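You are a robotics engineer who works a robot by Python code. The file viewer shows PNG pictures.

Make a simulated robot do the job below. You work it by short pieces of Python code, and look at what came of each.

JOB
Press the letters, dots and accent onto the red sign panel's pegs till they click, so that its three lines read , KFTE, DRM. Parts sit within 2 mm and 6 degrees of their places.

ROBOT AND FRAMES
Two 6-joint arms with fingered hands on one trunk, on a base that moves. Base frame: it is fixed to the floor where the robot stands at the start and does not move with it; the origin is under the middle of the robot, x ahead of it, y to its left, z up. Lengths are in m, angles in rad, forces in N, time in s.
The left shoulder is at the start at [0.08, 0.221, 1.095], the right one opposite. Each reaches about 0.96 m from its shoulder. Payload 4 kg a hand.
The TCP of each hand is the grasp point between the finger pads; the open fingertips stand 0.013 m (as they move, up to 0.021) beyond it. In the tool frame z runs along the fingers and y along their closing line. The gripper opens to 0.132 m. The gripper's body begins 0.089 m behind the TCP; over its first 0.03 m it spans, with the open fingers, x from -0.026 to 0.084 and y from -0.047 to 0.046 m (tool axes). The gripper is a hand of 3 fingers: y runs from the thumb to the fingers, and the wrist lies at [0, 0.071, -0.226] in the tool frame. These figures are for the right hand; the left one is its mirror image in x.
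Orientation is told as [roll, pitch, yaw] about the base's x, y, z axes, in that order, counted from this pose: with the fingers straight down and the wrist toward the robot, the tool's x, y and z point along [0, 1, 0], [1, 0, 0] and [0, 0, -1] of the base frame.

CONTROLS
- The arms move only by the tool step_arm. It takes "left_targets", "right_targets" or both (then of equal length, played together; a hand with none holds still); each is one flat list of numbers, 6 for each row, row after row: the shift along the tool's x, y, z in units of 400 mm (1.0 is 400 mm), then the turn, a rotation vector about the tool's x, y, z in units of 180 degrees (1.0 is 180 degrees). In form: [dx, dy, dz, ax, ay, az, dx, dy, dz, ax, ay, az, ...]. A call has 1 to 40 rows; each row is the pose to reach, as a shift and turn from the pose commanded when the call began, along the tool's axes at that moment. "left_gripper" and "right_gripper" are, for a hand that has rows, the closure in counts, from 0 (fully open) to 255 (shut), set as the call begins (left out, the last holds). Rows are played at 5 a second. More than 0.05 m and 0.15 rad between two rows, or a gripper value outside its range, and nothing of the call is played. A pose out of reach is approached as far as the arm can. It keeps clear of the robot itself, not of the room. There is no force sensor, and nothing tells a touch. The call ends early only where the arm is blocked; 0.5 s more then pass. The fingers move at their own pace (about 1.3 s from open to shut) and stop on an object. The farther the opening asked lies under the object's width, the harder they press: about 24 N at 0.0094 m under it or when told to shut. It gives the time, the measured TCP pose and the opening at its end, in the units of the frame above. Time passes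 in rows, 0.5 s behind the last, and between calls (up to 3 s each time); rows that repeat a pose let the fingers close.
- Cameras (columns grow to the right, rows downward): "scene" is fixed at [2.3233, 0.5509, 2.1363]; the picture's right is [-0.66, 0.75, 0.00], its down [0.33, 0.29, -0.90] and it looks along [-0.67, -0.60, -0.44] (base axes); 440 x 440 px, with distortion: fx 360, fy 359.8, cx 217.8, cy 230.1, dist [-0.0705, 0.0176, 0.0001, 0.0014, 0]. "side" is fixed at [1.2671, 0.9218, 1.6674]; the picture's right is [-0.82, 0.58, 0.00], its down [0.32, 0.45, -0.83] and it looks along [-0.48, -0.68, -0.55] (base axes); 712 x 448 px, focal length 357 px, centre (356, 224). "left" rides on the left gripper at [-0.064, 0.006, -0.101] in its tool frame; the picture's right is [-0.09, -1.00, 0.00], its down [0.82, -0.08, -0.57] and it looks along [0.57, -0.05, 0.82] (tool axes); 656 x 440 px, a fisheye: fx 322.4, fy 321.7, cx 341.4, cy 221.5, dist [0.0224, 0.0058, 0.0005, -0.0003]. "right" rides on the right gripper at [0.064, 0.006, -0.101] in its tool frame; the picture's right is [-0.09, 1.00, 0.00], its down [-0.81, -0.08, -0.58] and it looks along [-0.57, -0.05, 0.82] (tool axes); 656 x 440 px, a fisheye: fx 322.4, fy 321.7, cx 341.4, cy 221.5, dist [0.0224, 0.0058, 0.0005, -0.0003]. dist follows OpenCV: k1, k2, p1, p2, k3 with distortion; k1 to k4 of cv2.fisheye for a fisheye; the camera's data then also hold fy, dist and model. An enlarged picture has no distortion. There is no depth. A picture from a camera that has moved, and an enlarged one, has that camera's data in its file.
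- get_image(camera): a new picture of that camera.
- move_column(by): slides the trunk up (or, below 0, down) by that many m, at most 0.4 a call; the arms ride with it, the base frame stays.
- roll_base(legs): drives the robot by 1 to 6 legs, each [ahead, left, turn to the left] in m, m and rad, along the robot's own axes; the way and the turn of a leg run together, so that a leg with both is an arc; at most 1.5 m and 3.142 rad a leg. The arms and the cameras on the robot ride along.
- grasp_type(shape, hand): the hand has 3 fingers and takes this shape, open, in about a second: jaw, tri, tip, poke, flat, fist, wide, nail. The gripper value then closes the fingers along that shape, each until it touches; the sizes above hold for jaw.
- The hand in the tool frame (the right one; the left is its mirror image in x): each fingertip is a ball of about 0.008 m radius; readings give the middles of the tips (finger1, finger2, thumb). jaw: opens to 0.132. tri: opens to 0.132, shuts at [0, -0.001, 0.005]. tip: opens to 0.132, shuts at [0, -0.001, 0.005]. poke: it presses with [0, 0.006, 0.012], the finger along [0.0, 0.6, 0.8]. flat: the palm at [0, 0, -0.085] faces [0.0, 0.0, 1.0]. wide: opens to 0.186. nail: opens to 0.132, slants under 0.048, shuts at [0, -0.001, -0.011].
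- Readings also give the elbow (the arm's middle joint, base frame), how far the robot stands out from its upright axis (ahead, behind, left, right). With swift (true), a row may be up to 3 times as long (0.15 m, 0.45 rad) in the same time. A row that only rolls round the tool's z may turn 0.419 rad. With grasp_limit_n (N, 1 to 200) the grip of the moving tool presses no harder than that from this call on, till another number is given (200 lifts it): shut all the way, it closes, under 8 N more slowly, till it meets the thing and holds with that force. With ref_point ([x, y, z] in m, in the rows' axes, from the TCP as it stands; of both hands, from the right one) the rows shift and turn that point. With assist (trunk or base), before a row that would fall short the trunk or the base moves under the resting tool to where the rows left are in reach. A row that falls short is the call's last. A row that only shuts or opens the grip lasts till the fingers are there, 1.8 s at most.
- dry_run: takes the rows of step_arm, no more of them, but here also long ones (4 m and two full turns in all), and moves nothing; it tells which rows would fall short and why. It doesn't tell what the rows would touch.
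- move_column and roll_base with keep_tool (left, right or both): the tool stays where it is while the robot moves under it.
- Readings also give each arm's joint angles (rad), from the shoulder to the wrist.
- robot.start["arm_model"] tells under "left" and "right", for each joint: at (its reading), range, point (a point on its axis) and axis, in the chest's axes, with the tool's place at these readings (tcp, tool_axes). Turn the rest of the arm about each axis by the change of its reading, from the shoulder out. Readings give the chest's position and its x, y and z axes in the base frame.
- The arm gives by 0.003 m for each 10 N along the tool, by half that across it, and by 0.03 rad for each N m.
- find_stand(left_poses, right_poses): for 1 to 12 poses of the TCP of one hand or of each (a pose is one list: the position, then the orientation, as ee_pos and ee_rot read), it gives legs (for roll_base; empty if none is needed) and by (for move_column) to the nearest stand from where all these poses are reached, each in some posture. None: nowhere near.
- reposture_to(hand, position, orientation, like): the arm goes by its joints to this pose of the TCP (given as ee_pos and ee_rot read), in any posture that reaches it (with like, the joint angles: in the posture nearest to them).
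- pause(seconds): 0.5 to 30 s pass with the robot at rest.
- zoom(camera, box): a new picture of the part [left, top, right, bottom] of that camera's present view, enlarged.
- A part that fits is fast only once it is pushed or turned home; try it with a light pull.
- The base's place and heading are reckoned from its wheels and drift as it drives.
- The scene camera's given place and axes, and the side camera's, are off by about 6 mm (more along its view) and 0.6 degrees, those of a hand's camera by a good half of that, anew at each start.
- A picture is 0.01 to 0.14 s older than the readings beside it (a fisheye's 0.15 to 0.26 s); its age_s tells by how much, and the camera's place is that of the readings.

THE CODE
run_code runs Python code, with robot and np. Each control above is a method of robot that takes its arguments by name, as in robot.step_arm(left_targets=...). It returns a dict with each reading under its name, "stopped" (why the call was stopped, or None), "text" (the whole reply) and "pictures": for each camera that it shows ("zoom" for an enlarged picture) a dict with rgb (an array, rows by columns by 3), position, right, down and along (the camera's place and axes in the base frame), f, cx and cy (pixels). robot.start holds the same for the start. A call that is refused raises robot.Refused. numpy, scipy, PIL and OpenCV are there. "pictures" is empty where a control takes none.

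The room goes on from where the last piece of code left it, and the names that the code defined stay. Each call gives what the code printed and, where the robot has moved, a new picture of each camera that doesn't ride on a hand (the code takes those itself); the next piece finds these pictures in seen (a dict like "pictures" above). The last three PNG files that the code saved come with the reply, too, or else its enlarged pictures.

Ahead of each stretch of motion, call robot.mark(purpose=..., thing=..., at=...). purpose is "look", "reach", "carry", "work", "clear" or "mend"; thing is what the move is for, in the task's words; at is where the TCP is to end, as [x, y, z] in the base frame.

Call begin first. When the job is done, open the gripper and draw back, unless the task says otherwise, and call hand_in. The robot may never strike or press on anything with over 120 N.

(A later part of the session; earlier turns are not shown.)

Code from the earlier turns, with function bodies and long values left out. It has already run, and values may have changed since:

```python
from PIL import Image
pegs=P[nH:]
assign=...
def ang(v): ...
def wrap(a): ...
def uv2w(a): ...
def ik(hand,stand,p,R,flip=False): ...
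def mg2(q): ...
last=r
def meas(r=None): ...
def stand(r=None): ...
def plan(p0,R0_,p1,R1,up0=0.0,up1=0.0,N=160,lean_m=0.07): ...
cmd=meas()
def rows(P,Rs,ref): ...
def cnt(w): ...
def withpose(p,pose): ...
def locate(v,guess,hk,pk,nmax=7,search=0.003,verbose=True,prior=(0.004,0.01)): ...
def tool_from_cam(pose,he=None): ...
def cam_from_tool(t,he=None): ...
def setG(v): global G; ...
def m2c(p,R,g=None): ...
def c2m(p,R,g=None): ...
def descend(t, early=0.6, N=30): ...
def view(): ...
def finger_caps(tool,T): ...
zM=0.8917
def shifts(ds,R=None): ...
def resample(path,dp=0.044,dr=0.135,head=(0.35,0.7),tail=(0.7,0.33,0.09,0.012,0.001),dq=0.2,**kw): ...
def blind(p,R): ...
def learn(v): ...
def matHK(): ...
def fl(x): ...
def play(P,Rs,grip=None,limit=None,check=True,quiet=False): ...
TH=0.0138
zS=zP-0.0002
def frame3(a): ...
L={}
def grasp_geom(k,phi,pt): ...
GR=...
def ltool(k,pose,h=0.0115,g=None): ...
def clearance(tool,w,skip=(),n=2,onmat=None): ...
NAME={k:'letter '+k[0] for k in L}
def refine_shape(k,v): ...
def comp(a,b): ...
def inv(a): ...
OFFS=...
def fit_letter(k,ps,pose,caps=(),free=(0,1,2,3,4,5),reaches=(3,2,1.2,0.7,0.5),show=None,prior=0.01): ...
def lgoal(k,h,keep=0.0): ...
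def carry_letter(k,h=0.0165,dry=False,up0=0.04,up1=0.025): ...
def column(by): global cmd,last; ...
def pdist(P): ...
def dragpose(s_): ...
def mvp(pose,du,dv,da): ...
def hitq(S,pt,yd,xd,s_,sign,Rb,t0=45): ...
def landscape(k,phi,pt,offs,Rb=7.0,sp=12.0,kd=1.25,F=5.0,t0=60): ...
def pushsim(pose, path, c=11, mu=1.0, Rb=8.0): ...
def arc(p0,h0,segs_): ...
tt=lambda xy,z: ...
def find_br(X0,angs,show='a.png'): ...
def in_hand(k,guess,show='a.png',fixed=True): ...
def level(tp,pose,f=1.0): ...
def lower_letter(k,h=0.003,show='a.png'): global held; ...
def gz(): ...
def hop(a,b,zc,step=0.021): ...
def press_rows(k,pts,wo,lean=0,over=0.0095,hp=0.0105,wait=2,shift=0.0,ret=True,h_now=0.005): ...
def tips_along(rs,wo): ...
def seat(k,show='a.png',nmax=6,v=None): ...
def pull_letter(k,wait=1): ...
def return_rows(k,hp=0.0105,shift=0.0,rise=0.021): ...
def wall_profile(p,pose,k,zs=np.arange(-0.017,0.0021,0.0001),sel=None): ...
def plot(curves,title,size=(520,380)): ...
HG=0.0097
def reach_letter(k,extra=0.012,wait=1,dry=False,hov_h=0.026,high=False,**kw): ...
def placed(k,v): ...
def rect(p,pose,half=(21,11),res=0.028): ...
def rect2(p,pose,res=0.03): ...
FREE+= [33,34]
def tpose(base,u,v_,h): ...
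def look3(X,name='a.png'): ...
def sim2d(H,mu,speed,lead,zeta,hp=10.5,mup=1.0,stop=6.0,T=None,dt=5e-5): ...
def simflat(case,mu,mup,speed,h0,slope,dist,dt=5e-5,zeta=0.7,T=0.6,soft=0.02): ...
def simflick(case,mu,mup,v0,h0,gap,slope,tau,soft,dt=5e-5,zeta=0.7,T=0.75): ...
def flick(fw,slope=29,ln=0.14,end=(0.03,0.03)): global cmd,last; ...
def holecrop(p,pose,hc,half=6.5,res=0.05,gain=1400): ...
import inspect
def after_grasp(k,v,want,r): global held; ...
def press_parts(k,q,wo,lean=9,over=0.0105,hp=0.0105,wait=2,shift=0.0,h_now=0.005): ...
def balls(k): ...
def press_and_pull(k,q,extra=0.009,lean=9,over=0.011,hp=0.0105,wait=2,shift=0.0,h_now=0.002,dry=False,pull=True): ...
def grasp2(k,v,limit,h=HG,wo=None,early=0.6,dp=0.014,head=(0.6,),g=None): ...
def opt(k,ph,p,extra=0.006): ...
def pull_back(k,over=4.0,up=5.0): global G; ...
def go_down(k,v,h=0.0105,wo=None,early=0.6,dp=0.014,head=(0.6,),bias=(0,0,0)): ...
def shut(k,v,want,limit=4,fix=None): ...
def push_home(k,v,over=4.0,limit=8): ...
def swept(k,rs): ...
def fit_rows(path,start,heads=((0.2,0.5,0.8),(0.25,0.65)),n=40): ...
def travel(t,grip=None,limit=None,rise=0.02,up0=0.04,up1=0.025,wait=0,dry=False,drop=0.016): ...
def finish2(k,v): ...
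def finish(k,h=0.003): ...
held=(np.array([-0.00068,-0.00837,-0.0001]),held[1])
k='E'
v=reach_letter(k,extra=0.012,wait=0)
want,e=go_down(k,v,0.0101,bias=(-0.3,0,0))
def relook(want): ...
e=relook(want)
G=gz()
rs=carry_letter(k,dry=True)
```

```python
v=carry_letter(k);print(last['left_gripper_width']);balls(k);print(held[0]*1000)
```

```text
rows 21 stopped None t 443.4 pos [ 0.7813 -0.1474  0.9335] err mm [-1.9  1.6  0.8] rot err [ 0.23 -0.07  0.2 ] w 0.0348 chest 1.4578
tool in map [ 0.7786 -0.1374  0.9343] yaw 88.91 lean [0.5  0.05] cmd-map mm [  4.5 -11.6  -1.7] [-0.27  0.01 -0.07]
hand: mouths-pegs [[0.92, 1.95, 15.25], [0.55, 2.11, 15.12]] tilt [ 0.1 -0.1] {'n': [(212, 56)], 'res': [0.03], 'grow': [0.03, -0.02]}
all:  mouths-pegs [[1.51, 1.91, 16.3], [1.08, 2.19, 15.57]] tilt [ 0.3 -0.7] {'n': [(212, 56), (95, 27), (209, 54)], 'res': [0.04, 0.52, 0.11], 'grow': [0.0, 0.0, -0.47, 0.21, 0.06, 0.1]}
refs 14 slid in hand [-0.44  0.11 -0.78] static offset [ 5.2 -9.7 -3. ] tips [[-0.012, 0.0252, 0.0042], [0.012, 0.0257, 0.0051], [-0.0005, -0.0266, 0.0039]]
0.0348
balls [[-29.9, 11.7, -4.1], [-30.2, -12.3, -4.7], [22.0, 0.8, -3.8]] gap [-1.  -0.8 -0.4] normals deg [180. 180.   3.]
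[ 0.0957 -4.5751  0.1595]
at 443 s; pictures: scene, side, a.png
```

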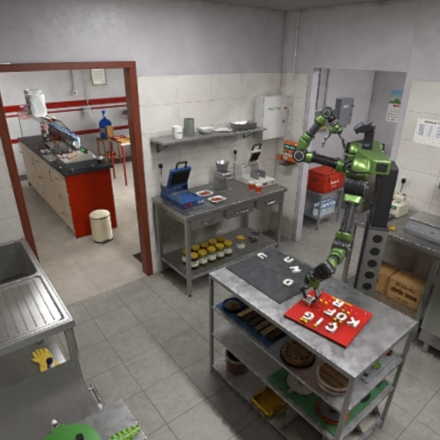

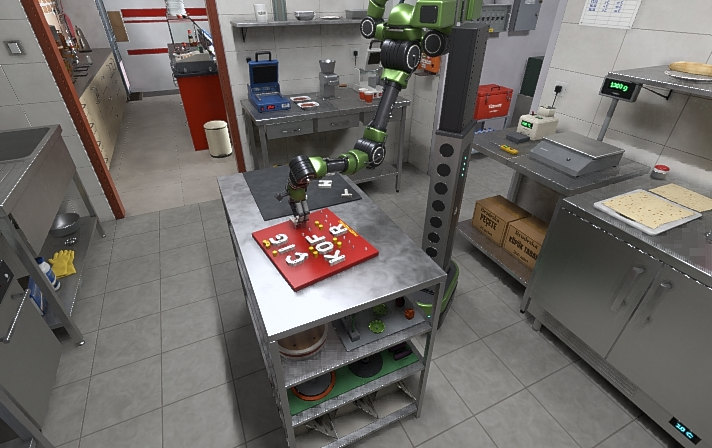

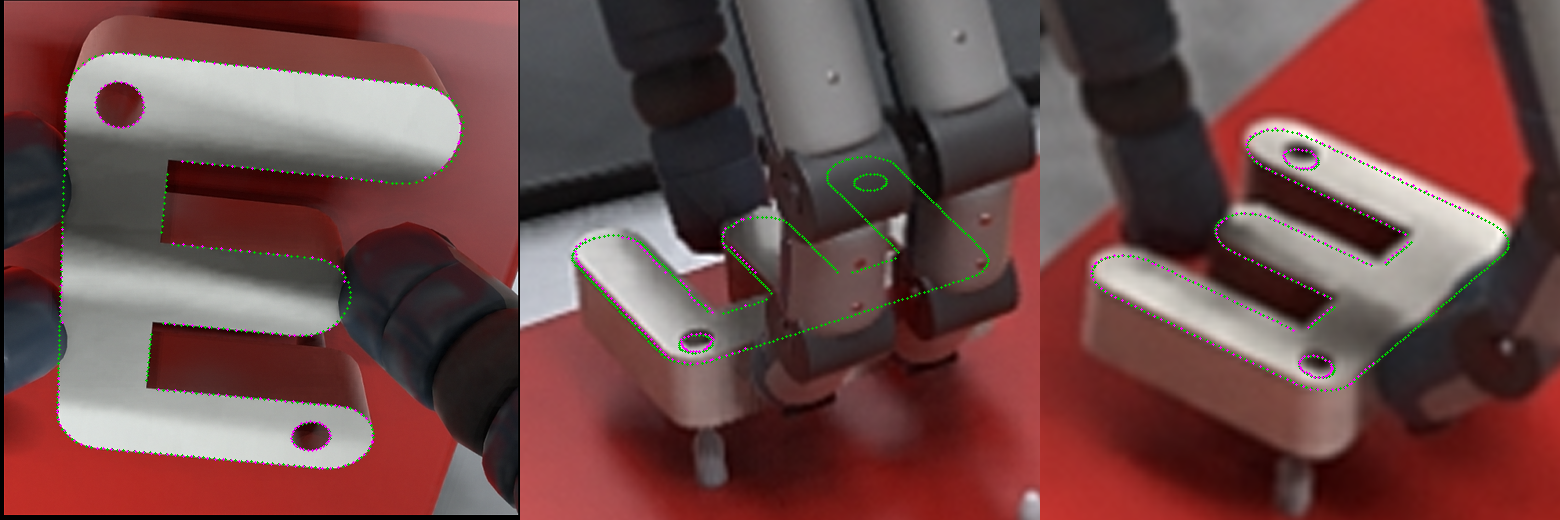

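```python
held=(held[0]+[0.0002,0,0.0003],held[1])
v,ok=finish(k);print(ok)
```

```text
tool in map [ 0.7771 -0.1402  0.9246] yaw 89.46 lean [0.12 0.61] cmd-map mm [  5.1 -10.8  -4.6] [-0.18  0.14 -0.16]
hand: mouths-pegs [[-0.34, -0.04, 6.18], [-0.5, -0.22, 5.51]] tilt [ 0.  -0.8] {'n': [(206, 56)], 'res': [0.03], 'grow': [0.03, -0.01]}
all:  mouths-pegs [[-0.46, -0.04, 5.97], [-0.62, -0.22, 5.39]] tilt [ 0.1 -0.6] {'n': [(206, 56), (95, 28), (211, 56)], 'res': [0.03, 0.22, 0.25], 'grow': [0.04, -0.02, 0.05, -0.01, 0.01, 0.05]}
refs 5 slid in hand [0.12 0.67 0.29] static offset [ 5.2 -9.7 -3. ] tips [[-0.012, 0.0252, 0.0042], [0.012, 0.0257, 0.0051], [-0.0005, -0.0266, 0.0039]]
w 0.0348 err [-2.7  1.7  3.2]
rows 4 stopped None t 445.8 pos [ 0.7816 -0.1503  0.9168] err mm [-1.3  0.5  5.7] rot err [ 0.31 -0.07  0.21] w 0.0352 chest 1.458
tool in map [ 0.7777 -0.1405  0.9187] yaw 89.43 lean [0.3  1.38] cmd-map mm [  5.2 -10.4  -7.5] [-0.42  0.01 -0.2 ]
hand z  [[0.13, 0.14, 0.74], [-0.07, 0.02, 0.47]] tilt [ 0.3 -0.1] [(215, 56)] [0.03]
fixed z [[0.1, 0.06, 0.69], [-0.1, -0.06, 0.69]] tilt [0. 0.] [(105, 28), (209, 56)] [0.24, 0.11]
all     [[0.25, 0.17, 0.94], [0.04, 0.08, 0.55]] tilt [ 0.4 -0.2] [(214, 56), (106, 28), (210, 56)] [0.02, 0.24, 0.11]
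refs 15 tips [[-0.012, 0.0252, 0.0042], [0.012, 0.0257, 0.0051], [-0.0004, -0.025, 0.0039]]
rows 5 stopped None t 447.4 pos [ 0.7788 -0.15    0.9243] err mm [-4.1  0.8  2.2] rot err [0.31 0.1  0.33] w 0.0341 chest 1.4574
tool in map [ 0.776  -0.1404  0.9251] yaw 89.43 lean [0.17 1.46] cmd-map mm [  6.9 -10.4  -2.9] [-0.3  -0.07 -0.2 ]
hand z  [[0.13, 0.17, 0.75], [-0.07, 0.05, 0.41]] tilt [ 0.5 -0.1] [(201, 56)] [0.04]
fixed z [[0.1, 0.06, 0.76], [-0.1, -0.06, 0.76]] tilt [0. 0.] [(110, 28), (207, 56)] [0.2, 0.13]
all     [[0.36, 0.25, 1.15], [0.14, 0.17, 0.59]] tilt [ 0.5 -0.4] [(202, 56), (111, 28), (207, 56)] [0.03, 0.2, 0.12]
refs 11 tips [[-0.0118, 0.0264, 0.0061], [0.012, 0.0257, 0.0051], [-0.0004, -0.025, 0.0039]]
w 0.0341 hand rose 6.4
True
at 447 s; pictures: scene, side, b.png, a.png
```

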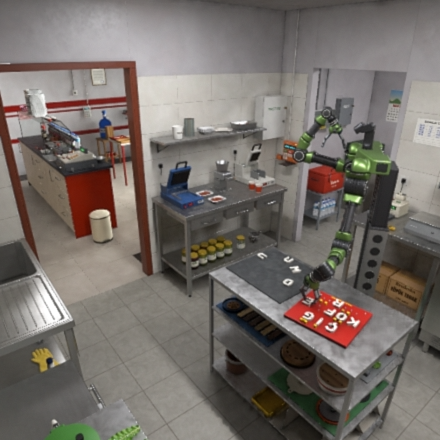

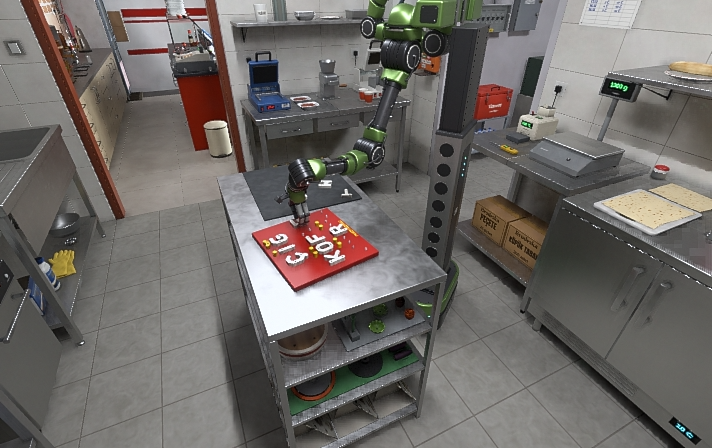

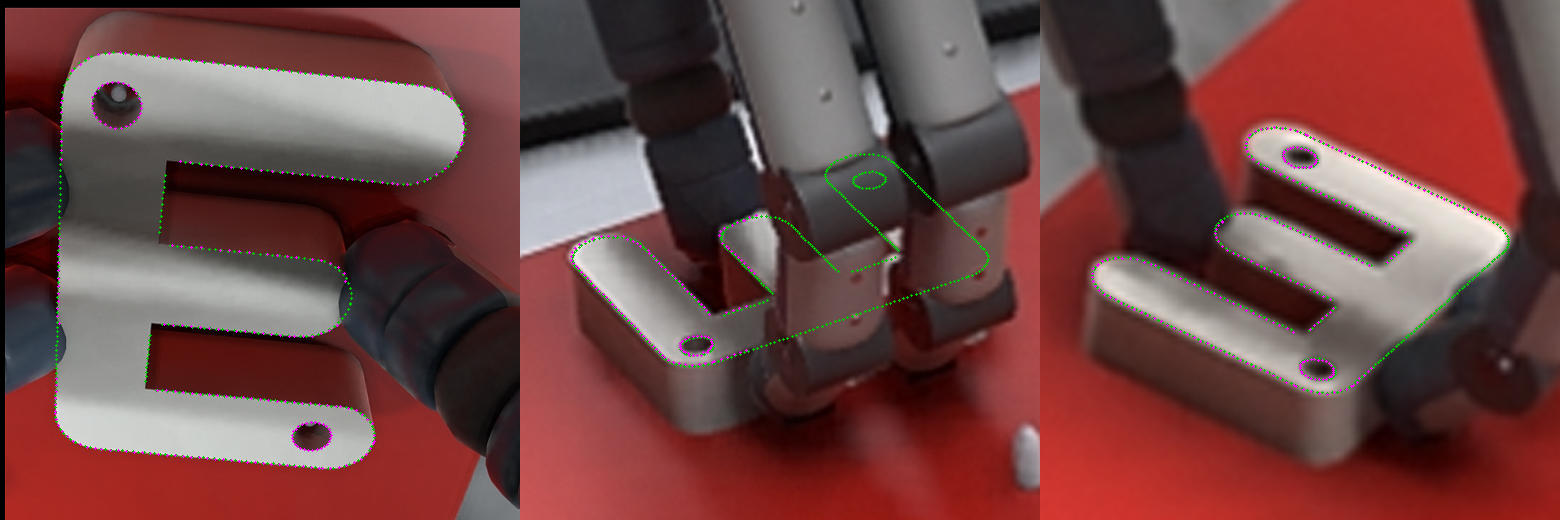

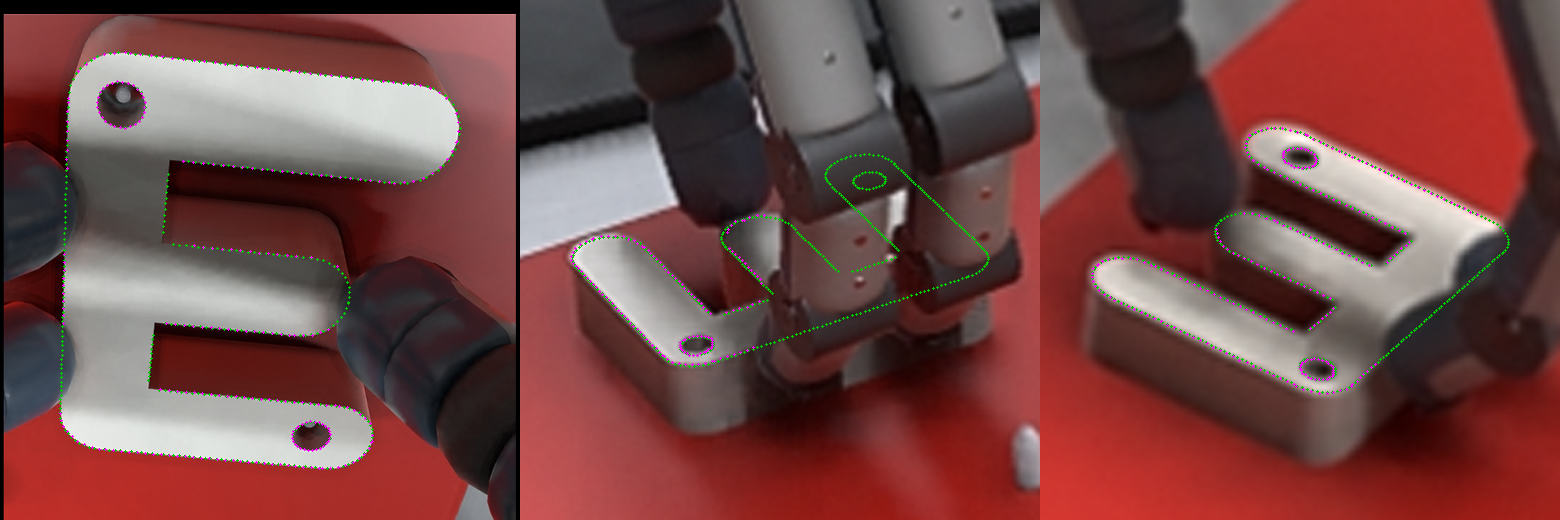

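```python
placed('E',v);pull_back.__defaults__=(4.0,6.0)
s=stand()
for zc in(1.458,1.52,1.53,1.54,1.55,1.56,1.57):
    print(zc,[(k_,[round(float(min(mg2(ik('left',s[:3]+(zc,),blind(*t)[0]+[0,0,dz],t[1])) for dz in(-0.006,0.03))),2) for t in(ltool(k_,L[k_]['mat']),ltool(k_,L[k_]['goal']))]) for k_ in('T','U2','D','U1','M')])
for k_ in('T','U2','D','U1','M'):
    print(k_,L[k_]['nodes'].round(1).tolist(),'mat',L[k_]['mat'][0][:2].round(3),np.degrees(ang(L[k_]['mat'][1][:2,1])).round(0),'goal',L[k_]['goal'][0][:2].round(4))
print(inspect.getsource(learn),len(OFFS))
```

```text
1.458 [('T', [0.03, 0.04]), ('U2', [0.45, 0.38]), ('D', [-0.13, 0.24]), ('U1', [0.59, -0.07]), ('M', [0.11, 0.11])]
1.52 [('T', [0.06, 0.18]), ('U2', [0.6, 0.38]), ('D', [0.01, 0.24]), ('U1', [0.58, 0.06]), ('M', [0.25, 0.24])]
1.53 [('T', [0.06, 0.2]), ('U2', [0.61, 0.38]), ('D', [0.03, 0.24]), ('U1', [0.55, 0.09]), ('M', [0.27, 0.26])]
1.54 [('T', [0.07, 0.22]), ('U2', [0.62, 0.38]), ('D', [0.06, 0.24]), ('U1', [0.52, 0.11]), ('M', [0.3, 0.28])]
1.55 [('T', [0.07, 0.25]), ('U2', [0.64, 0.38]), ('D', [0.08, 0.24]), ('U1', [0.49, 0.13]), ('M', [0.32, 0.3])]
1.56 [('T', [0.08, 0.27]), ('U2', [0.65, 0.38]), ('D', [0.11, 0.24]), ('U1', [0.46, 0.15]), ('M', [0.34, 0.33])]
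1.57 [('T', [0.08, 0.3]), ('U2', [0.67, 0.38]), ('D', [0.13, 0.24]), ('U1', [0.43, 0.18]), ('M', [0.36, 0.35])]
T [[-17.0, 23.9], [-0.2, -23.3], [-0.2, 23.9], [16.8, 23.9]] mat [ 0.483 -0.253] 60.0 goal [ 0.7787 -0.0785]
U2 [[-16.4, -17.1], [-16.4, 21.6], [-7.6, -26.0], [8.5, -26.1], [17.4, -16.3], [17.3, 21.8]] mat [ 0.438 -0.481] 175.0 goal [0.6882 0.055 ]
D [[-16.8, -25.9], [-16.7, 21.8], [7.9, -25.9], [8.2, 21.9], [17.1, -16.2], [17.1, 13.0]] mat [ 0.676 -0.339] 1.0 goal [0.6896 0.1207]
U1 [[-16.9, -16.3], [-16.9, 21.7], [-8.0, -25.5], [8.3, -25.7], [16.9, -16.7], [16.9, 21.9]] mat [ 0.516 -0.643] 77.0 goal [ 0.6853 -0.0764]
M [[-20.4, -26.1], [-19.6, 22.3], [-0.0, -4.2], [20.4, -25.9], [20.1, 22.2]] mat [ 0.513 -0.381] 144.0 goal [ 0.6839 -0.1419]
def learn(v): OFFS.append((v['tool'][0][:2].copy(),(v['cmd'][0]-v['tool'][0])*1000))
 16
at 447 s; pictures: none, as the robot has not moved
```

```python
robot.mark(purpose='clear',thing=NAME['E'],at=fl(cmd[0]+[0,0,0.1]))
play(*shifts([(0,0,4),(0,0,11)]),grip=cnt(0.044))
column(0.09)
k='T';print(stand());rs=reach_letter(k,wait=0,dry=True,rise=0.0,up0=0.0);print(len(rs[0]))
```

```text
rows 2 stopped None t 448.4 pos [ 0.7795 -0.1526  0.9353] err mm [-3.4 -1.8  2.2] rot err [ 0.14 -0.02  0.33] w 0.0433 chest 1.4573
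chest 1.4573 > [0.0489, -0.202, 1.5471] stopped None err mm [-2.5  0.   0.6] t 450.1
(0.0489, -0.202, -1.134, 1.5471)
0 [ 0.7769 -0.1532  1.0223] yaw 91 lean 1 [ 1.3239  0.3555  1.4343  0.721  -1.8691  1.5955]
4 [ 0.6718 -0.1946  1.0069] yaw 116 lean 1 [ 1.2635 -0.0323  1.8901  0.6536 -1.6005  2.0129]
8 [ 0.5232 -0.2531  0.9731] yaw 145 lean 0 [ 0.9494 -0.5321  2.194   0.3146 -1.0346  2.6432]
12 [ 0.4835 -0.2687  0.9361] yaw 150 lean 0 [ 0.7612 -0.6258  2.1319  0.1362 -0.8185  2.9292]
16 [ 0.4835 -0.2687  0.9291] yaw 150 lean 0 [ 0.7612 -0.6223  2.1096  0.1387 -0.7999  2.9256]
[17] left hand would fall short: row 9, 10, 1
17
at 450 s; pictures: scene, side
```

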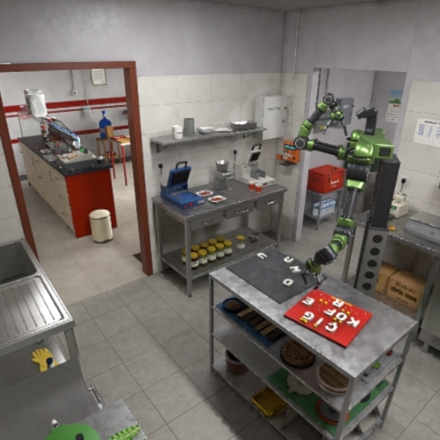

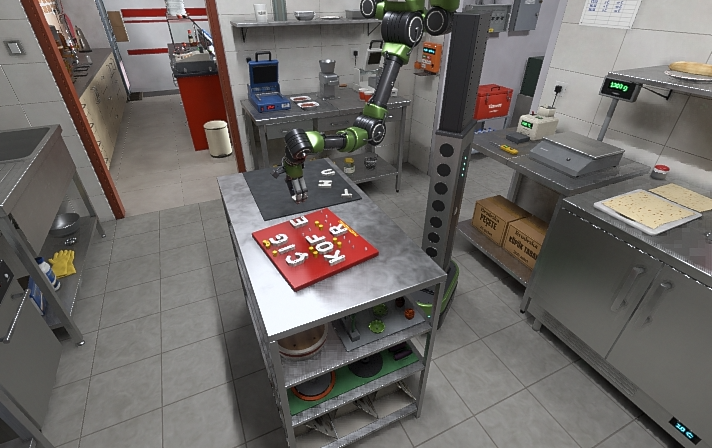

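```python
print(robot.dry_run(left_targets=rows(rs[0],rs[1],cmd))['text'])
print(last['text'][:1500])
```

```text
left hand would fall short: row 9, 10, 11, 12, 13, 14, 15, 16, 17 (row 9: the arm would meet the robot's body; short by 0.02 m and 0.052 rad; no clear posture reaches the last pose from here; it does with the base 0.1 m ahead and 0.0 to the left; it does with the tool turned by [-0.227, 0.14, 0.0] rad about the base axes; with assist the robot looks for a place from which the rows are in reach)
left fingertips at the last pose, as now bent (base frame): [[0.461, -0.244, 0.925], [0.449, -0.265, 0.925], [0.508, -0.285, 0.926]]
clock: 450.1
left_ee_pos: [0.7804, -0.1508, 1.0237]
left_ee_rot: [0.024, 0.0, 1.563]
left_gripper_width: 0.0448
left_shape: jaw
left_fingertips: [[-0.0127, 0.0299, 0.005], [0.0124, 0.0293, 0.0053], [0.0004, -0.0314, 0.0037]]
left_joint angles: [1.326, 0.375, 0.0, 1.422, 0.721, -1.892, 1.58]
left_elbow: [0.448, -0.1468, 1.2138]
right_ee_pos: [-0.0801, -0.5156, 1.6743]
right_ee_rot: [-0.002, 0.001, -1.132]
right_gripper_width: 0.1321
right_shape: jaw
right_fingertips: [[0.0119, 0.0744, 0.0051], [-0.0122, 0.074, 0.0046], [-0.0001, -0.0752, 0.004]]
right_joint angles: [0.131, 1.592, 0.0, 2.126, 0.089, 1.871, -0.073]
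right_elbow: [-0.0061, -0.7224, 1.5932]
trunk travel left (down, up): [-0.802, 0.038]
robot x, y, heading: [0.0479, -0.1977, -1.134]
stands out: [0.53, 0.29, 0.78, 0.324]
chest position: [0.0489, -0.202, 1.5471]
chest axes: [[0.4248, -0.9053, -0.0022], [0.9053, 0.4248, -0.0011], [0.0019, -0.0015, 1.0]]
at 450 s; pictures: scene, side
```

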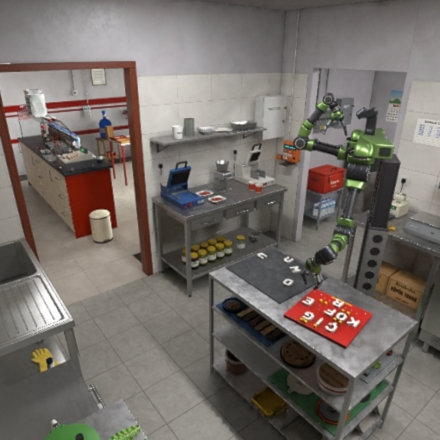

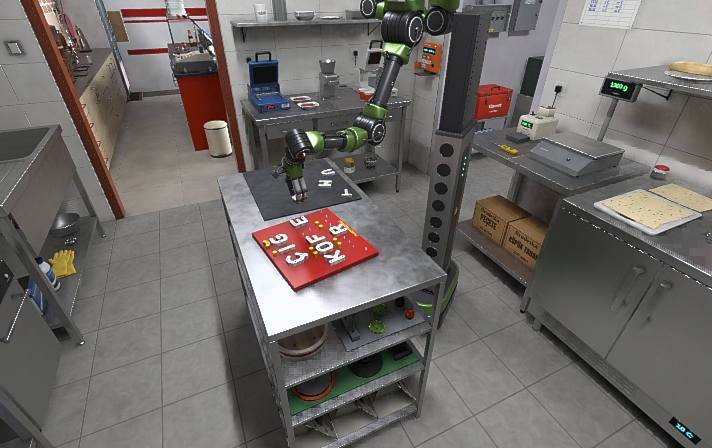

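```python
def dry_to(t,n=30):
    P,Rs=plan(cmd[0],cmd[1],t[0],t[1],0,0.025);rs=resample((P,Rs),dp=0.06,dr=0.2,dq=0.3,head=(1,),tail=(0.5,))
    return len(rs[0]),robot.dry_run(left_targets=rows(rs[0][:40],rs[1][:40],cmd))['text'].split('\nleft fingertips')[0][:420]
g=opt('T',-90,(0,-6))
for zc in(1.5,1.547,1.58):
    print(zc,ik('left',stand()[:3]+(zc,),*blind(*ltool('T',L['T']['mat'],g=g))))
for k_ in('U2','D','U1','M'):
    print(k_,dry_to(blind(*ltool(k_,L[k_]['mat'],HG))))
print('T-90',dry_to(blind(*ltool('T',L['T']['mat'],HG,g=g))))
```

```text
T -90 (0, -6) c [ 0.3 -6. ] w 11.0 (0, 0, 0) -0.0 yaw -30>-91 None (1.34, 1.58) [(55.4, 'M', 'f1')] [(11.2, 'E', 'f1'), (18.3, ('D', 4), 'f1')]
1.5 [ 0.6861 -0.2405  1.9292 -0.0746 -2.3839 -0.1154]
1.547 [ 0.6861 -0.2333  1.7861 -0.0658 -2.2483 -0.1024]
1.58 [ 0.6861 -0.2181  1.6755 -0.0613 -2.1531 -0.0949]
U2 (9, 'every row is in reach')
D (17, 'every row is in reach')
U1 (26, 'every row is in reach')
M (7, 'every row is in reach')
T-90 (12, 'left hand would fall short: row 7, 8, 9, 10, 11, 12 (row 7: joint 5 at its end (1 is at the shoulder); short by 0.008 m and 0.052 rad; no clear posture reaches the last pose from here; it does with the base 0.2 m ahead and 0.0 to the left; it does with the tool turned by [-0.14, -0.227, 0.0] rad about the base axes; with assist the robot looks for a place from which the rows are in reach)')
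at 450 s; pictures: scene, side
```

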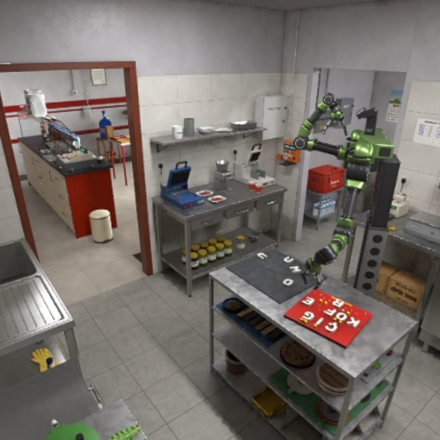

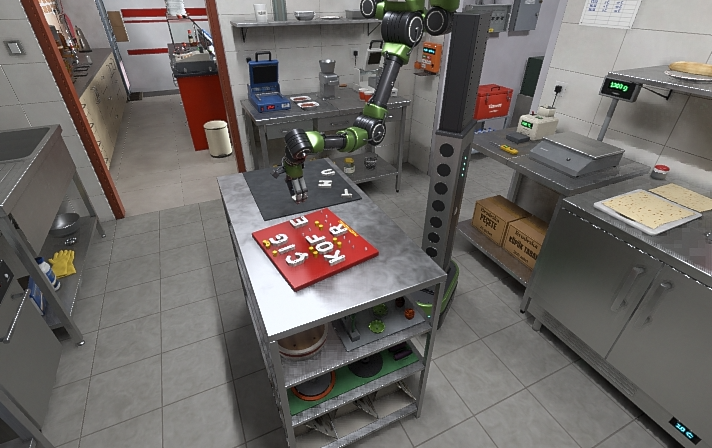

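```python
k='U2';rs=reach_letter(k,wait=0,dry=True,rise=0.0,up0=0.0);print(len(rs[0]))
txt=robot.dry_run(left_targets=rows(rs[0],rs[1],cmd))['text']
if txt.startswith('every row'):
    v=reach_letter(k,extra=0.012,wait=0,rise=0.0,up0=0.0);print(len(v['ob']))
```

```text
0 [ 0.7766 -0.1571  1.0224] yaw 90 lean 1 [ 1.3159  0.3564  1.433   0.7213 -1.876   1.5869]
4 [ 0.6718 -0.2611  1.0091] yaw 94 lean 1 [ 1.1026  0.03    1.8261  0.7067 -1.7341  1.8464]
8 [ 0.5452 -0.3868  0.9879] yaw 91 lean 0 [ 0.653  -0.2199  2.0161  0.6099 -1.4482  2.1021]
12 [ 0.4448 -0.4865  0.9543] yaw 85 lean 0 [ 0.1809 -0.2427  1.9379  0.4671 -1.1671  2.3736]
16 [ 0.4393 -0.4918  0.9294] yaw 85 lean 0 [ 0.1556 -0.2375  1.8611  0.4712 -1.0933  2.3589]
18 [ 0.4393 -0.4918  0.9288] yaw 85 lean 0 [ 0.1556 -0.2374  1.8592  0.4716 -1.0917  2.358 ]
[19] every row is in reach
left fingertips at
19
rows 19 stopped None t 454.6 pos [ 0.4367 -0.4942  0.9311] err mm [-2.6 -2.4  2.3] rot err [ 0.21 -0.19 -0.02] w 0.0557 chest 1.546
nothing seen
tool in map [ 0.4363 -0.4797  0.9319] yaw 85.10 lean [0. 0.] cmd-map mm [  3.1 -12.2  -3.1] [-0.  0. -0.]
letter seen off by mm [-0.24  1.81  0.06] [0.  0.  0.2] {'n': [(177, 18)], 'res': [0.31], 'grow': [0.31, -0.2]}
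hover off by [0. 0. 0.]
0
at 455 s; pictures: scene, side, a.png
```

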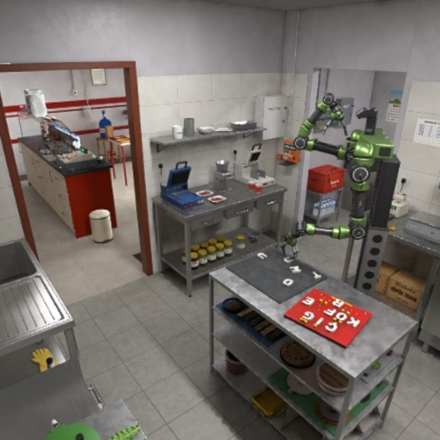

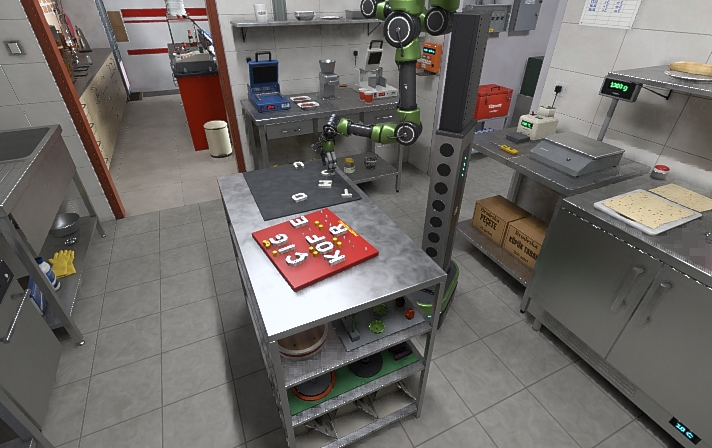

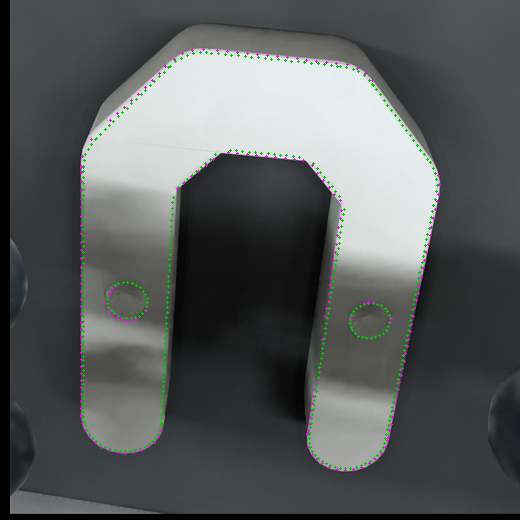

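```python
def anchor(k,v):
    # the camera's place from the letter itself, which has not moved on the mat
    for it in range(2):
        pose,info=fit_letter(k,[v['p']],L[k]['mat'],v['caps'],free=(0,1,2,5));T=comp(L[k]['mat'],inv(pose))
        v['pose']=comp(T,v['pose']);v['p']=withpose(v['lz'],v['pose']);v['caps']=finger_caps(tool_from_cam(v['pose']),last['left_fingertips'])
    setG(v);v['letter']=L[k]['mat'];print(info)
def set_goal(k):
    l=L[k];out=l['holes'];i,j=assign[k];a=ang(pegs[j]-pegs[i])-ang(out[1]-out[0])+np.pi/2
    l['goal']=(np.r_[(pegs[i]+pegs[j])[:2]/2-uv2w(a)@out.mean(0)/1000,zS+TH],frame3(a));print('goal angle',np.degrees(wrap(a)).round(2),'spacing',np.linalg.norm(out[1]-out[0]).round(2),'pegs',(np.linalg.norm(pegs[i]-pegs[j])*1000).round(2))
anchor(k,v);set_goal(k);refine_shape(k,v);print(L[k]['nodes'].round(1).tolist(),L[k]['holes'].round(2).tolist())
opt(k,-90,(0,2))
```

```text
tool in map [ 0.4365 -0.4815  0.9318] yaw 84.90 lean [0. 0.] cmd-map mm [  2.8 -10.4  -3. ] [ 0.  -0.   0.2]
{'n': [(177, 18)], 'res': [0.31], 'grow': [0.31, -0.2]}
goal angle -1.24 spacing 33.78 pegs 33.8
on plane: off [-0.02  0.    0.  ] -0.0 nodes moved 0.63 r 6.13
free fit off [0.02 0.01 0.06] [-0.08  0.01  0.03] {'n': [(179, 16)], 'res': [0.03], 'grow': [0.02, -0.22]}
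[[-16.4, -17.0], [-16.4, 21.7], [-7.4, -26.0], [8.5, -26.1], [17.3, -16.9], [17.3, 21.6]] [[17.17, 2.04], [-16.61, 1.92]]
U2 -90 (0, 2) c [1. 2.] w 44.7 (0, 0, 0) 0.0 yaw 85>-91 (1.3, 1.58) (1.3, 1.58) [(49.2, 'M', 'f1')] [(-1.3, 'R', 'f1'), (5.2, ('p', 19), 'th')]
at 455 s; pictures: a.png
```

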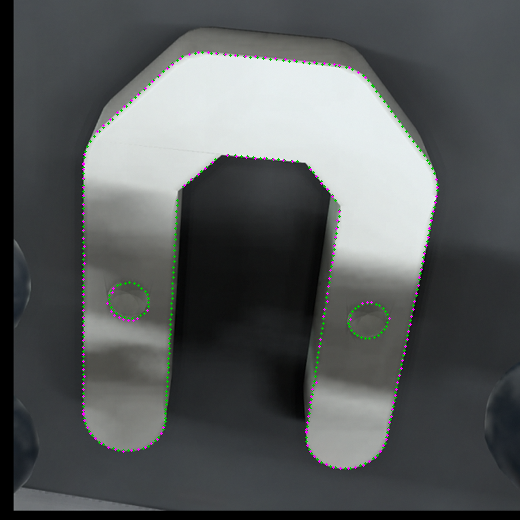

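```python
GR[k]=grasp_geom(k,-90,(0,-1.5))
for h in(0.009,0.010,0.011): print(h,clearance(ltool(k,L[k]['goal'],h),0.0425,[k],2))
def go_down(k,v,h=0.0105,wo=None,early=0.6,dp=0.014,head=(0.6,),bias=(0,0,0)):
    want=ltool(k,v['letter'],h);t=m2c(*want);t=(t[0]+np.array(bias)/1000,t[1])
    r=play(*resample(descend(t,early=early),dp=dp,head=head,tail=(0.5,0.1)),grip=None if wo is None else cnt(wo));return want,r
want,r=go_down(k,v,0.0104)
if r['stopped'] is None:
    w=shut(k,v,want,4)
    rs=carry_letter(k,dry=True);print(len(rs[0]),swept(k,rs))
```

```text
0.009 [(0.8, 'R', 'f1'), (8.6, ('p', 19), 'th')]
0.01 [(1.3, 'R', 'f1'), (9.0, ('p', 19), 'th')]
0.011 [(1.7, 'R', 'f1'), (9.4, ('p', 19), 'th')]
rows 4 stopped None t 455.8 pos [ 0.4418 -0.4913  0.9049] err mm [-0.8 -1.   1.3] rot err [ 0.16 -0.13 -0.22] w 0.0557 chest 1.546
rows 1 stopped None t 457.0 pos [ 0.4421 -0.4908  0.9053] err mm [-0.5 -0.5  1.7] rot err [ 0.16 -0.13 -0.22] w 0.0428 chest 1.546
tool in map [ 0.4404 -0.4789  0.9073] yaw 85.10 lean [ 0.02 -0.01] cmd-map mm [  2.1 -11.5  -3.7] [-0.02  0.01  0.2 ]
off wanted [0.7 1.1 0.7] 1 tips [[-0.0117, 0.0293, 0.0047], [0.0119, 0.0291, 0.0041], [-0.0008, -0.0298, 0.0036]]
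letter moved [0.05 0.7  0.21] [-0.2  0.3  0.4] {'n': [(171, 23)], 'res': [0.04], 'grow': [0.04, -0.1]}
ball centres over its bottom [10.9 11.4 11.7] width 0.0428
balls [[30.6, -14.1, -2.9], [30.6, 9.5, -2.4], [-28.4, -2.7, -2.1]] gap [-0.7 -0.7 -2. ] normals deg [   0.    0. -180.]
nails over its bottom 2.4
0 [ 0.4426 -0.4903  0.9124] yaw 85 lean 0 [ 0.1755 -0.231   1.809   0.4908 -1.0604  2.3185]
4 [ 0.4731 -0.4245  0.95  ] yaw 63 lean 1 [ 0.4591 -0.259   1.94    0.6882 -1.5089  1.7844]
8 [ 0.5169 -0.3303  0.9588] yaw 35 lean 13 [ 0.8164 -0.3113  2.0107  0.6309 -1.8914  1.0003]
12 [ 0.5589 -0.2397  0.963 ] yaw 10 lean 27 [ 1.0313 -0.3672  2.0795  0.2396 -1.9272  0.275 ]
16 [ 0.6006 -0.1498  0.9646] yaw -18 lean 27 [ 1.128  -0.2771  2.0135 -0.2464 -1.931  -0.3033]
20 [ 0.6361 -0.0734  0.9638] yaw -44 lean 15 [ 1.2463 -0.0811  1.8212 -0.6018 -1.9103 -0.9634]
24 [ 0.6695 -0.0015  0.9602] yaw -72 lean 2 [ 1.3924  0.0904  1.6139 -0.7065 -1.6709 -1.5938]
28 [0.6911 0.0451 0.9486] yaw -92 lean 0 [ 1.4933  0.1512  1.5068 -0.6457 -1.3985 -1.9322]
32 [0.6911 0.0451 0.9338] yaw -92 lean 0 [ 1.4933  0.1529  1.4614 -0.6508 -1.3638 -1.9054]
33 [0.6911 0.0451 0.9337] yaw -92 lean 0 [ 1.4933  0.1529  1.4611 -0.6508 -1.3636 -1.9053]
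[34] every row is in reach
left fingertips at
34 [-5, 16, 24, 29, 33, 35, 36, 36, 35, 34, 33, 33, 34, 35, 38, 37, 37, 37, 38, 38, 39, 40, 41, 42, 42, 41, 39, 36, 31, 23, 19, 17, 17, 17]
at 457 s; pictures: scene, side, b.png
```

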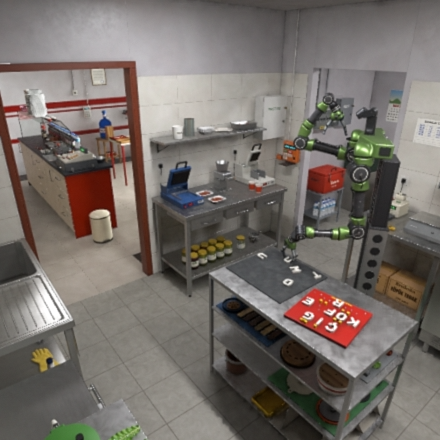

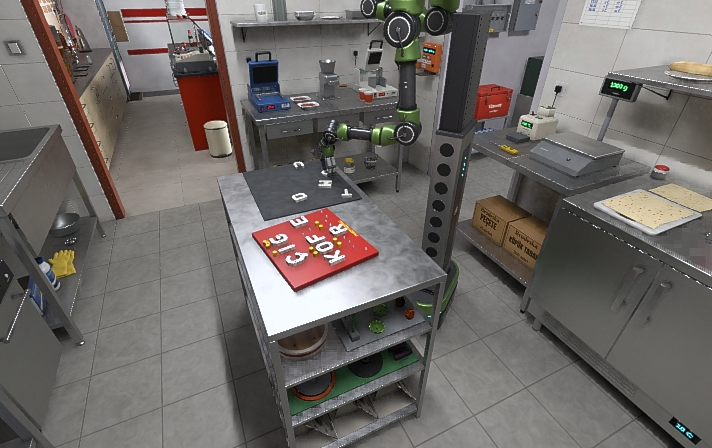

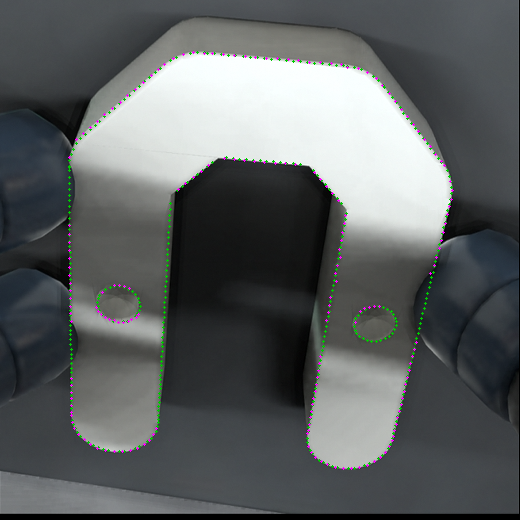

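```python
v=carry_letter(k,h=0.018);print(last['left_gripper_width']);balls(k);print(held[0]*1000,clearance(lgoal(k,0.001),0.0428,[k],3))
```

```text
rows 34 stopped None t 464.6 pos [0.6885 0.0451 0.9363] err mm [-2.6  0.   1.1] rot err [0.1  0.16 0.24] w 0.0432 chest 1.5475
tool in map [0.6877 0.0526 0.9375] yaw -91.58 lean [-0.3   0.38] cmd-map mm [ 3.4 -7.5 -2.2] [ 0.05 -0.13 -0.1 ]
hand: mouths-pegs [[1.43, -1.92, 17.53], [1.33, -1.94, 17.47]] tilt [-0.1  0.5] {'n': [(153, 56)], 'res': [0.05], 'grow': [0.02, -0.03]}
all:  mouths-pegs [[0.98, -2.0, 18.29], [1.08, -2.02, 18.48]] tilt [0.3 0.4] {'n': [(146, 56), (152, 56), (197, 56)], 'res': [0.12, 0.27, 0.29], 'grow': [-0.09, -0.08, 0.08, -0.02, 0.02, 0.04]}
refs 10 slid in hand [-0.49  1.02 -0.78] static offset [ 5.1 -8.6 -2.6] tips [[-0.0117, 0.0293, 0.0047], [0.0119, 0.0291, 0.0041], [-0.0008, -0.0298, 0.0036]]
0.0432
balls [[29.7, -13.4, -3.5], [29.6, 10.2, -2.9], [-29.4, -2.3, -3.1]] gap [-1.6 -1.8 -1. ] normals deg [   0.    0. -180.]
[ 1.6113 -0.418   0.8295] [(2.4, 'R', 'f1'), (8.8, ('p', 19), 'th'), (20.1, ('D', 15), 'f2')]
at 465 s; pictures: scene, side, a.png
```

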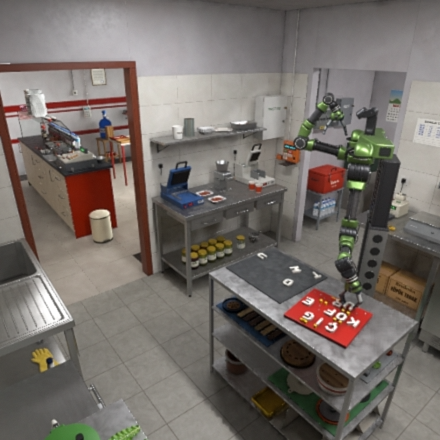

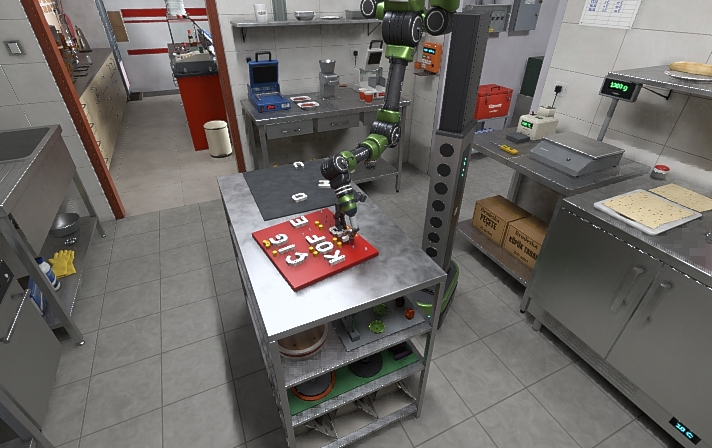

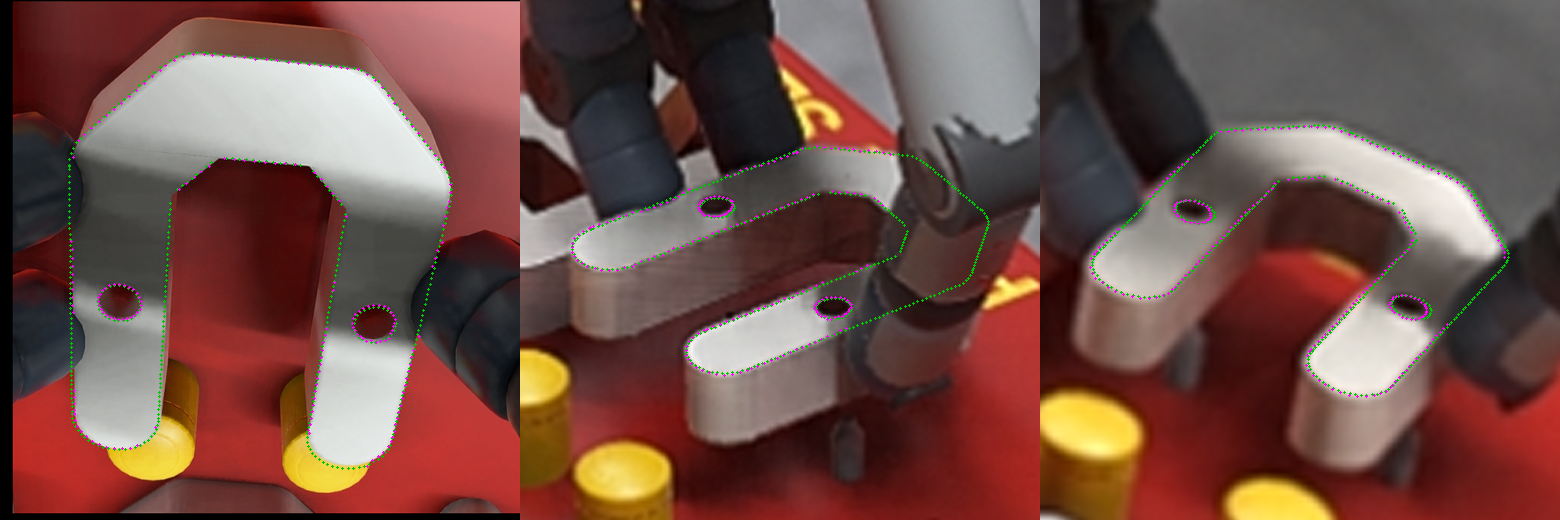

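```python
v,ok=finish(k);print(ok)
```

```text
tool in map [0.6856 0.0546 0.9235] yaw -91.60 lean [-0.68  0.07] cmd-map mm [ 4.3 -7.5 -3.7] [ 0.08 -0.2   0.08]
hand: mouths-pegs [[-0.04, 0.05, 3.87], [-0.04, 0.03, 3.66]] tilt [-0.4 -1.4] {'n': [(169, 56)], 'res': [0.04], 'grow': [0.01, -0.01]}
all:  mouths-pegs [[0.13, 0.06, 3.66], [0.13, 0.04, 3.47]] tilt [-0.3 -1.6] {'n': [(169, 56), (160, 56), (190, 56)], 'res': [0.06, 0.19, 0.14], 'grow': [0.03, -0.01, -0.02, 0.01, 0.03, 0.03]}
refs 8 slid in hand [ 0.66 -0.2   0.92] static offset [ 5.  -8.6 -2.6] tips [[-0.0117, 0.0293, 0.0047], [0.012, 0.0284, 0.0041], [-0.0008, -0.0298, 0.0036]]
w 0.0432 err [-2.5 -0.3  1.3]
rows 4 stopped None t 467.0 pos [0.6883 0.0481 0.9187] err mm [-2.   1.1  5.5] rot err [ 0.    0.03 -0.1 ] w 0.0428 chest 1.5469
tool in map [0.6861 0.0548 0.92  ] yaw -91.65 lean [-0.3   1.35] cmd-map mm [ 4.2 -7.8 -6.9] [0.06 0.11 0.13]
hand z  [[0.25, 0.15, 0.61], [0.24, 0.13, 0.97]] tilt [ 0.6 -1. ] [(167, 55)] [0.22]
fixed z [[0.0, 0.01, 0.91], [-0.0, -0.01, 0.91]] tilt [0. 0.] [(154, 56), (192, 56)] [0.17, 0.2]
all     [[0.01, 0.31, 1.0], [0.02, 0.29, 1.07]] tilt [ 0.1 -0.1] [(169, 54), (154, 56), (193, 56)] [0.05, 0.24, 0.2]
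refs 8 tips [[-0.0115, 0.0293, 0.0049], [0.012, 0.0284, 0.0041], [0.0001, -0.0296, 0.004]]
rows 5 stopped None t 468.4 pos [0.6887 0.0477 0.9245] err mm [-1.6  0.7  1.3] rot err [-0.11 -0.02  0.01] w 0.0413 chest 1.5471
tool in map [0.6869 0.0542 0.9249] yaw -91.60 lean [-0.44  1.53] cmd-map mm [ 3.4 -7.2 -1.7] [ 0.19 -0.07  0.07]
hand z  [[0.03, 0.08, 0.46], [0.03, 0.06, 0.62]] tilt [ 0.3 -0.1] [(165, 54)] [0.15]
fixed z [[0.0, 0.01, 0.9], [-0.0, -0.01, 0.9]] tilt [0. 0.] [(144, 42), (183, 56)] [0.2, 0.21]
all     [[-0.1, 0.12, 0.91], [-0.12, 0.1, 0.85]] tilt [-0.1  0.3] [(165, 54), (144, 42), (182, 56)] [0.07, 0.27, 0.19]
refs 9 tips [[-0.0122, 0.0289, 0.0053], [0.0121, 0.0294, 0.0058], [0.0007, -0.0294, 0.0033]]
w 0.0413 hand rose 4.9
True
at 468 s; pictures: scene, side, b.png, a.png
```

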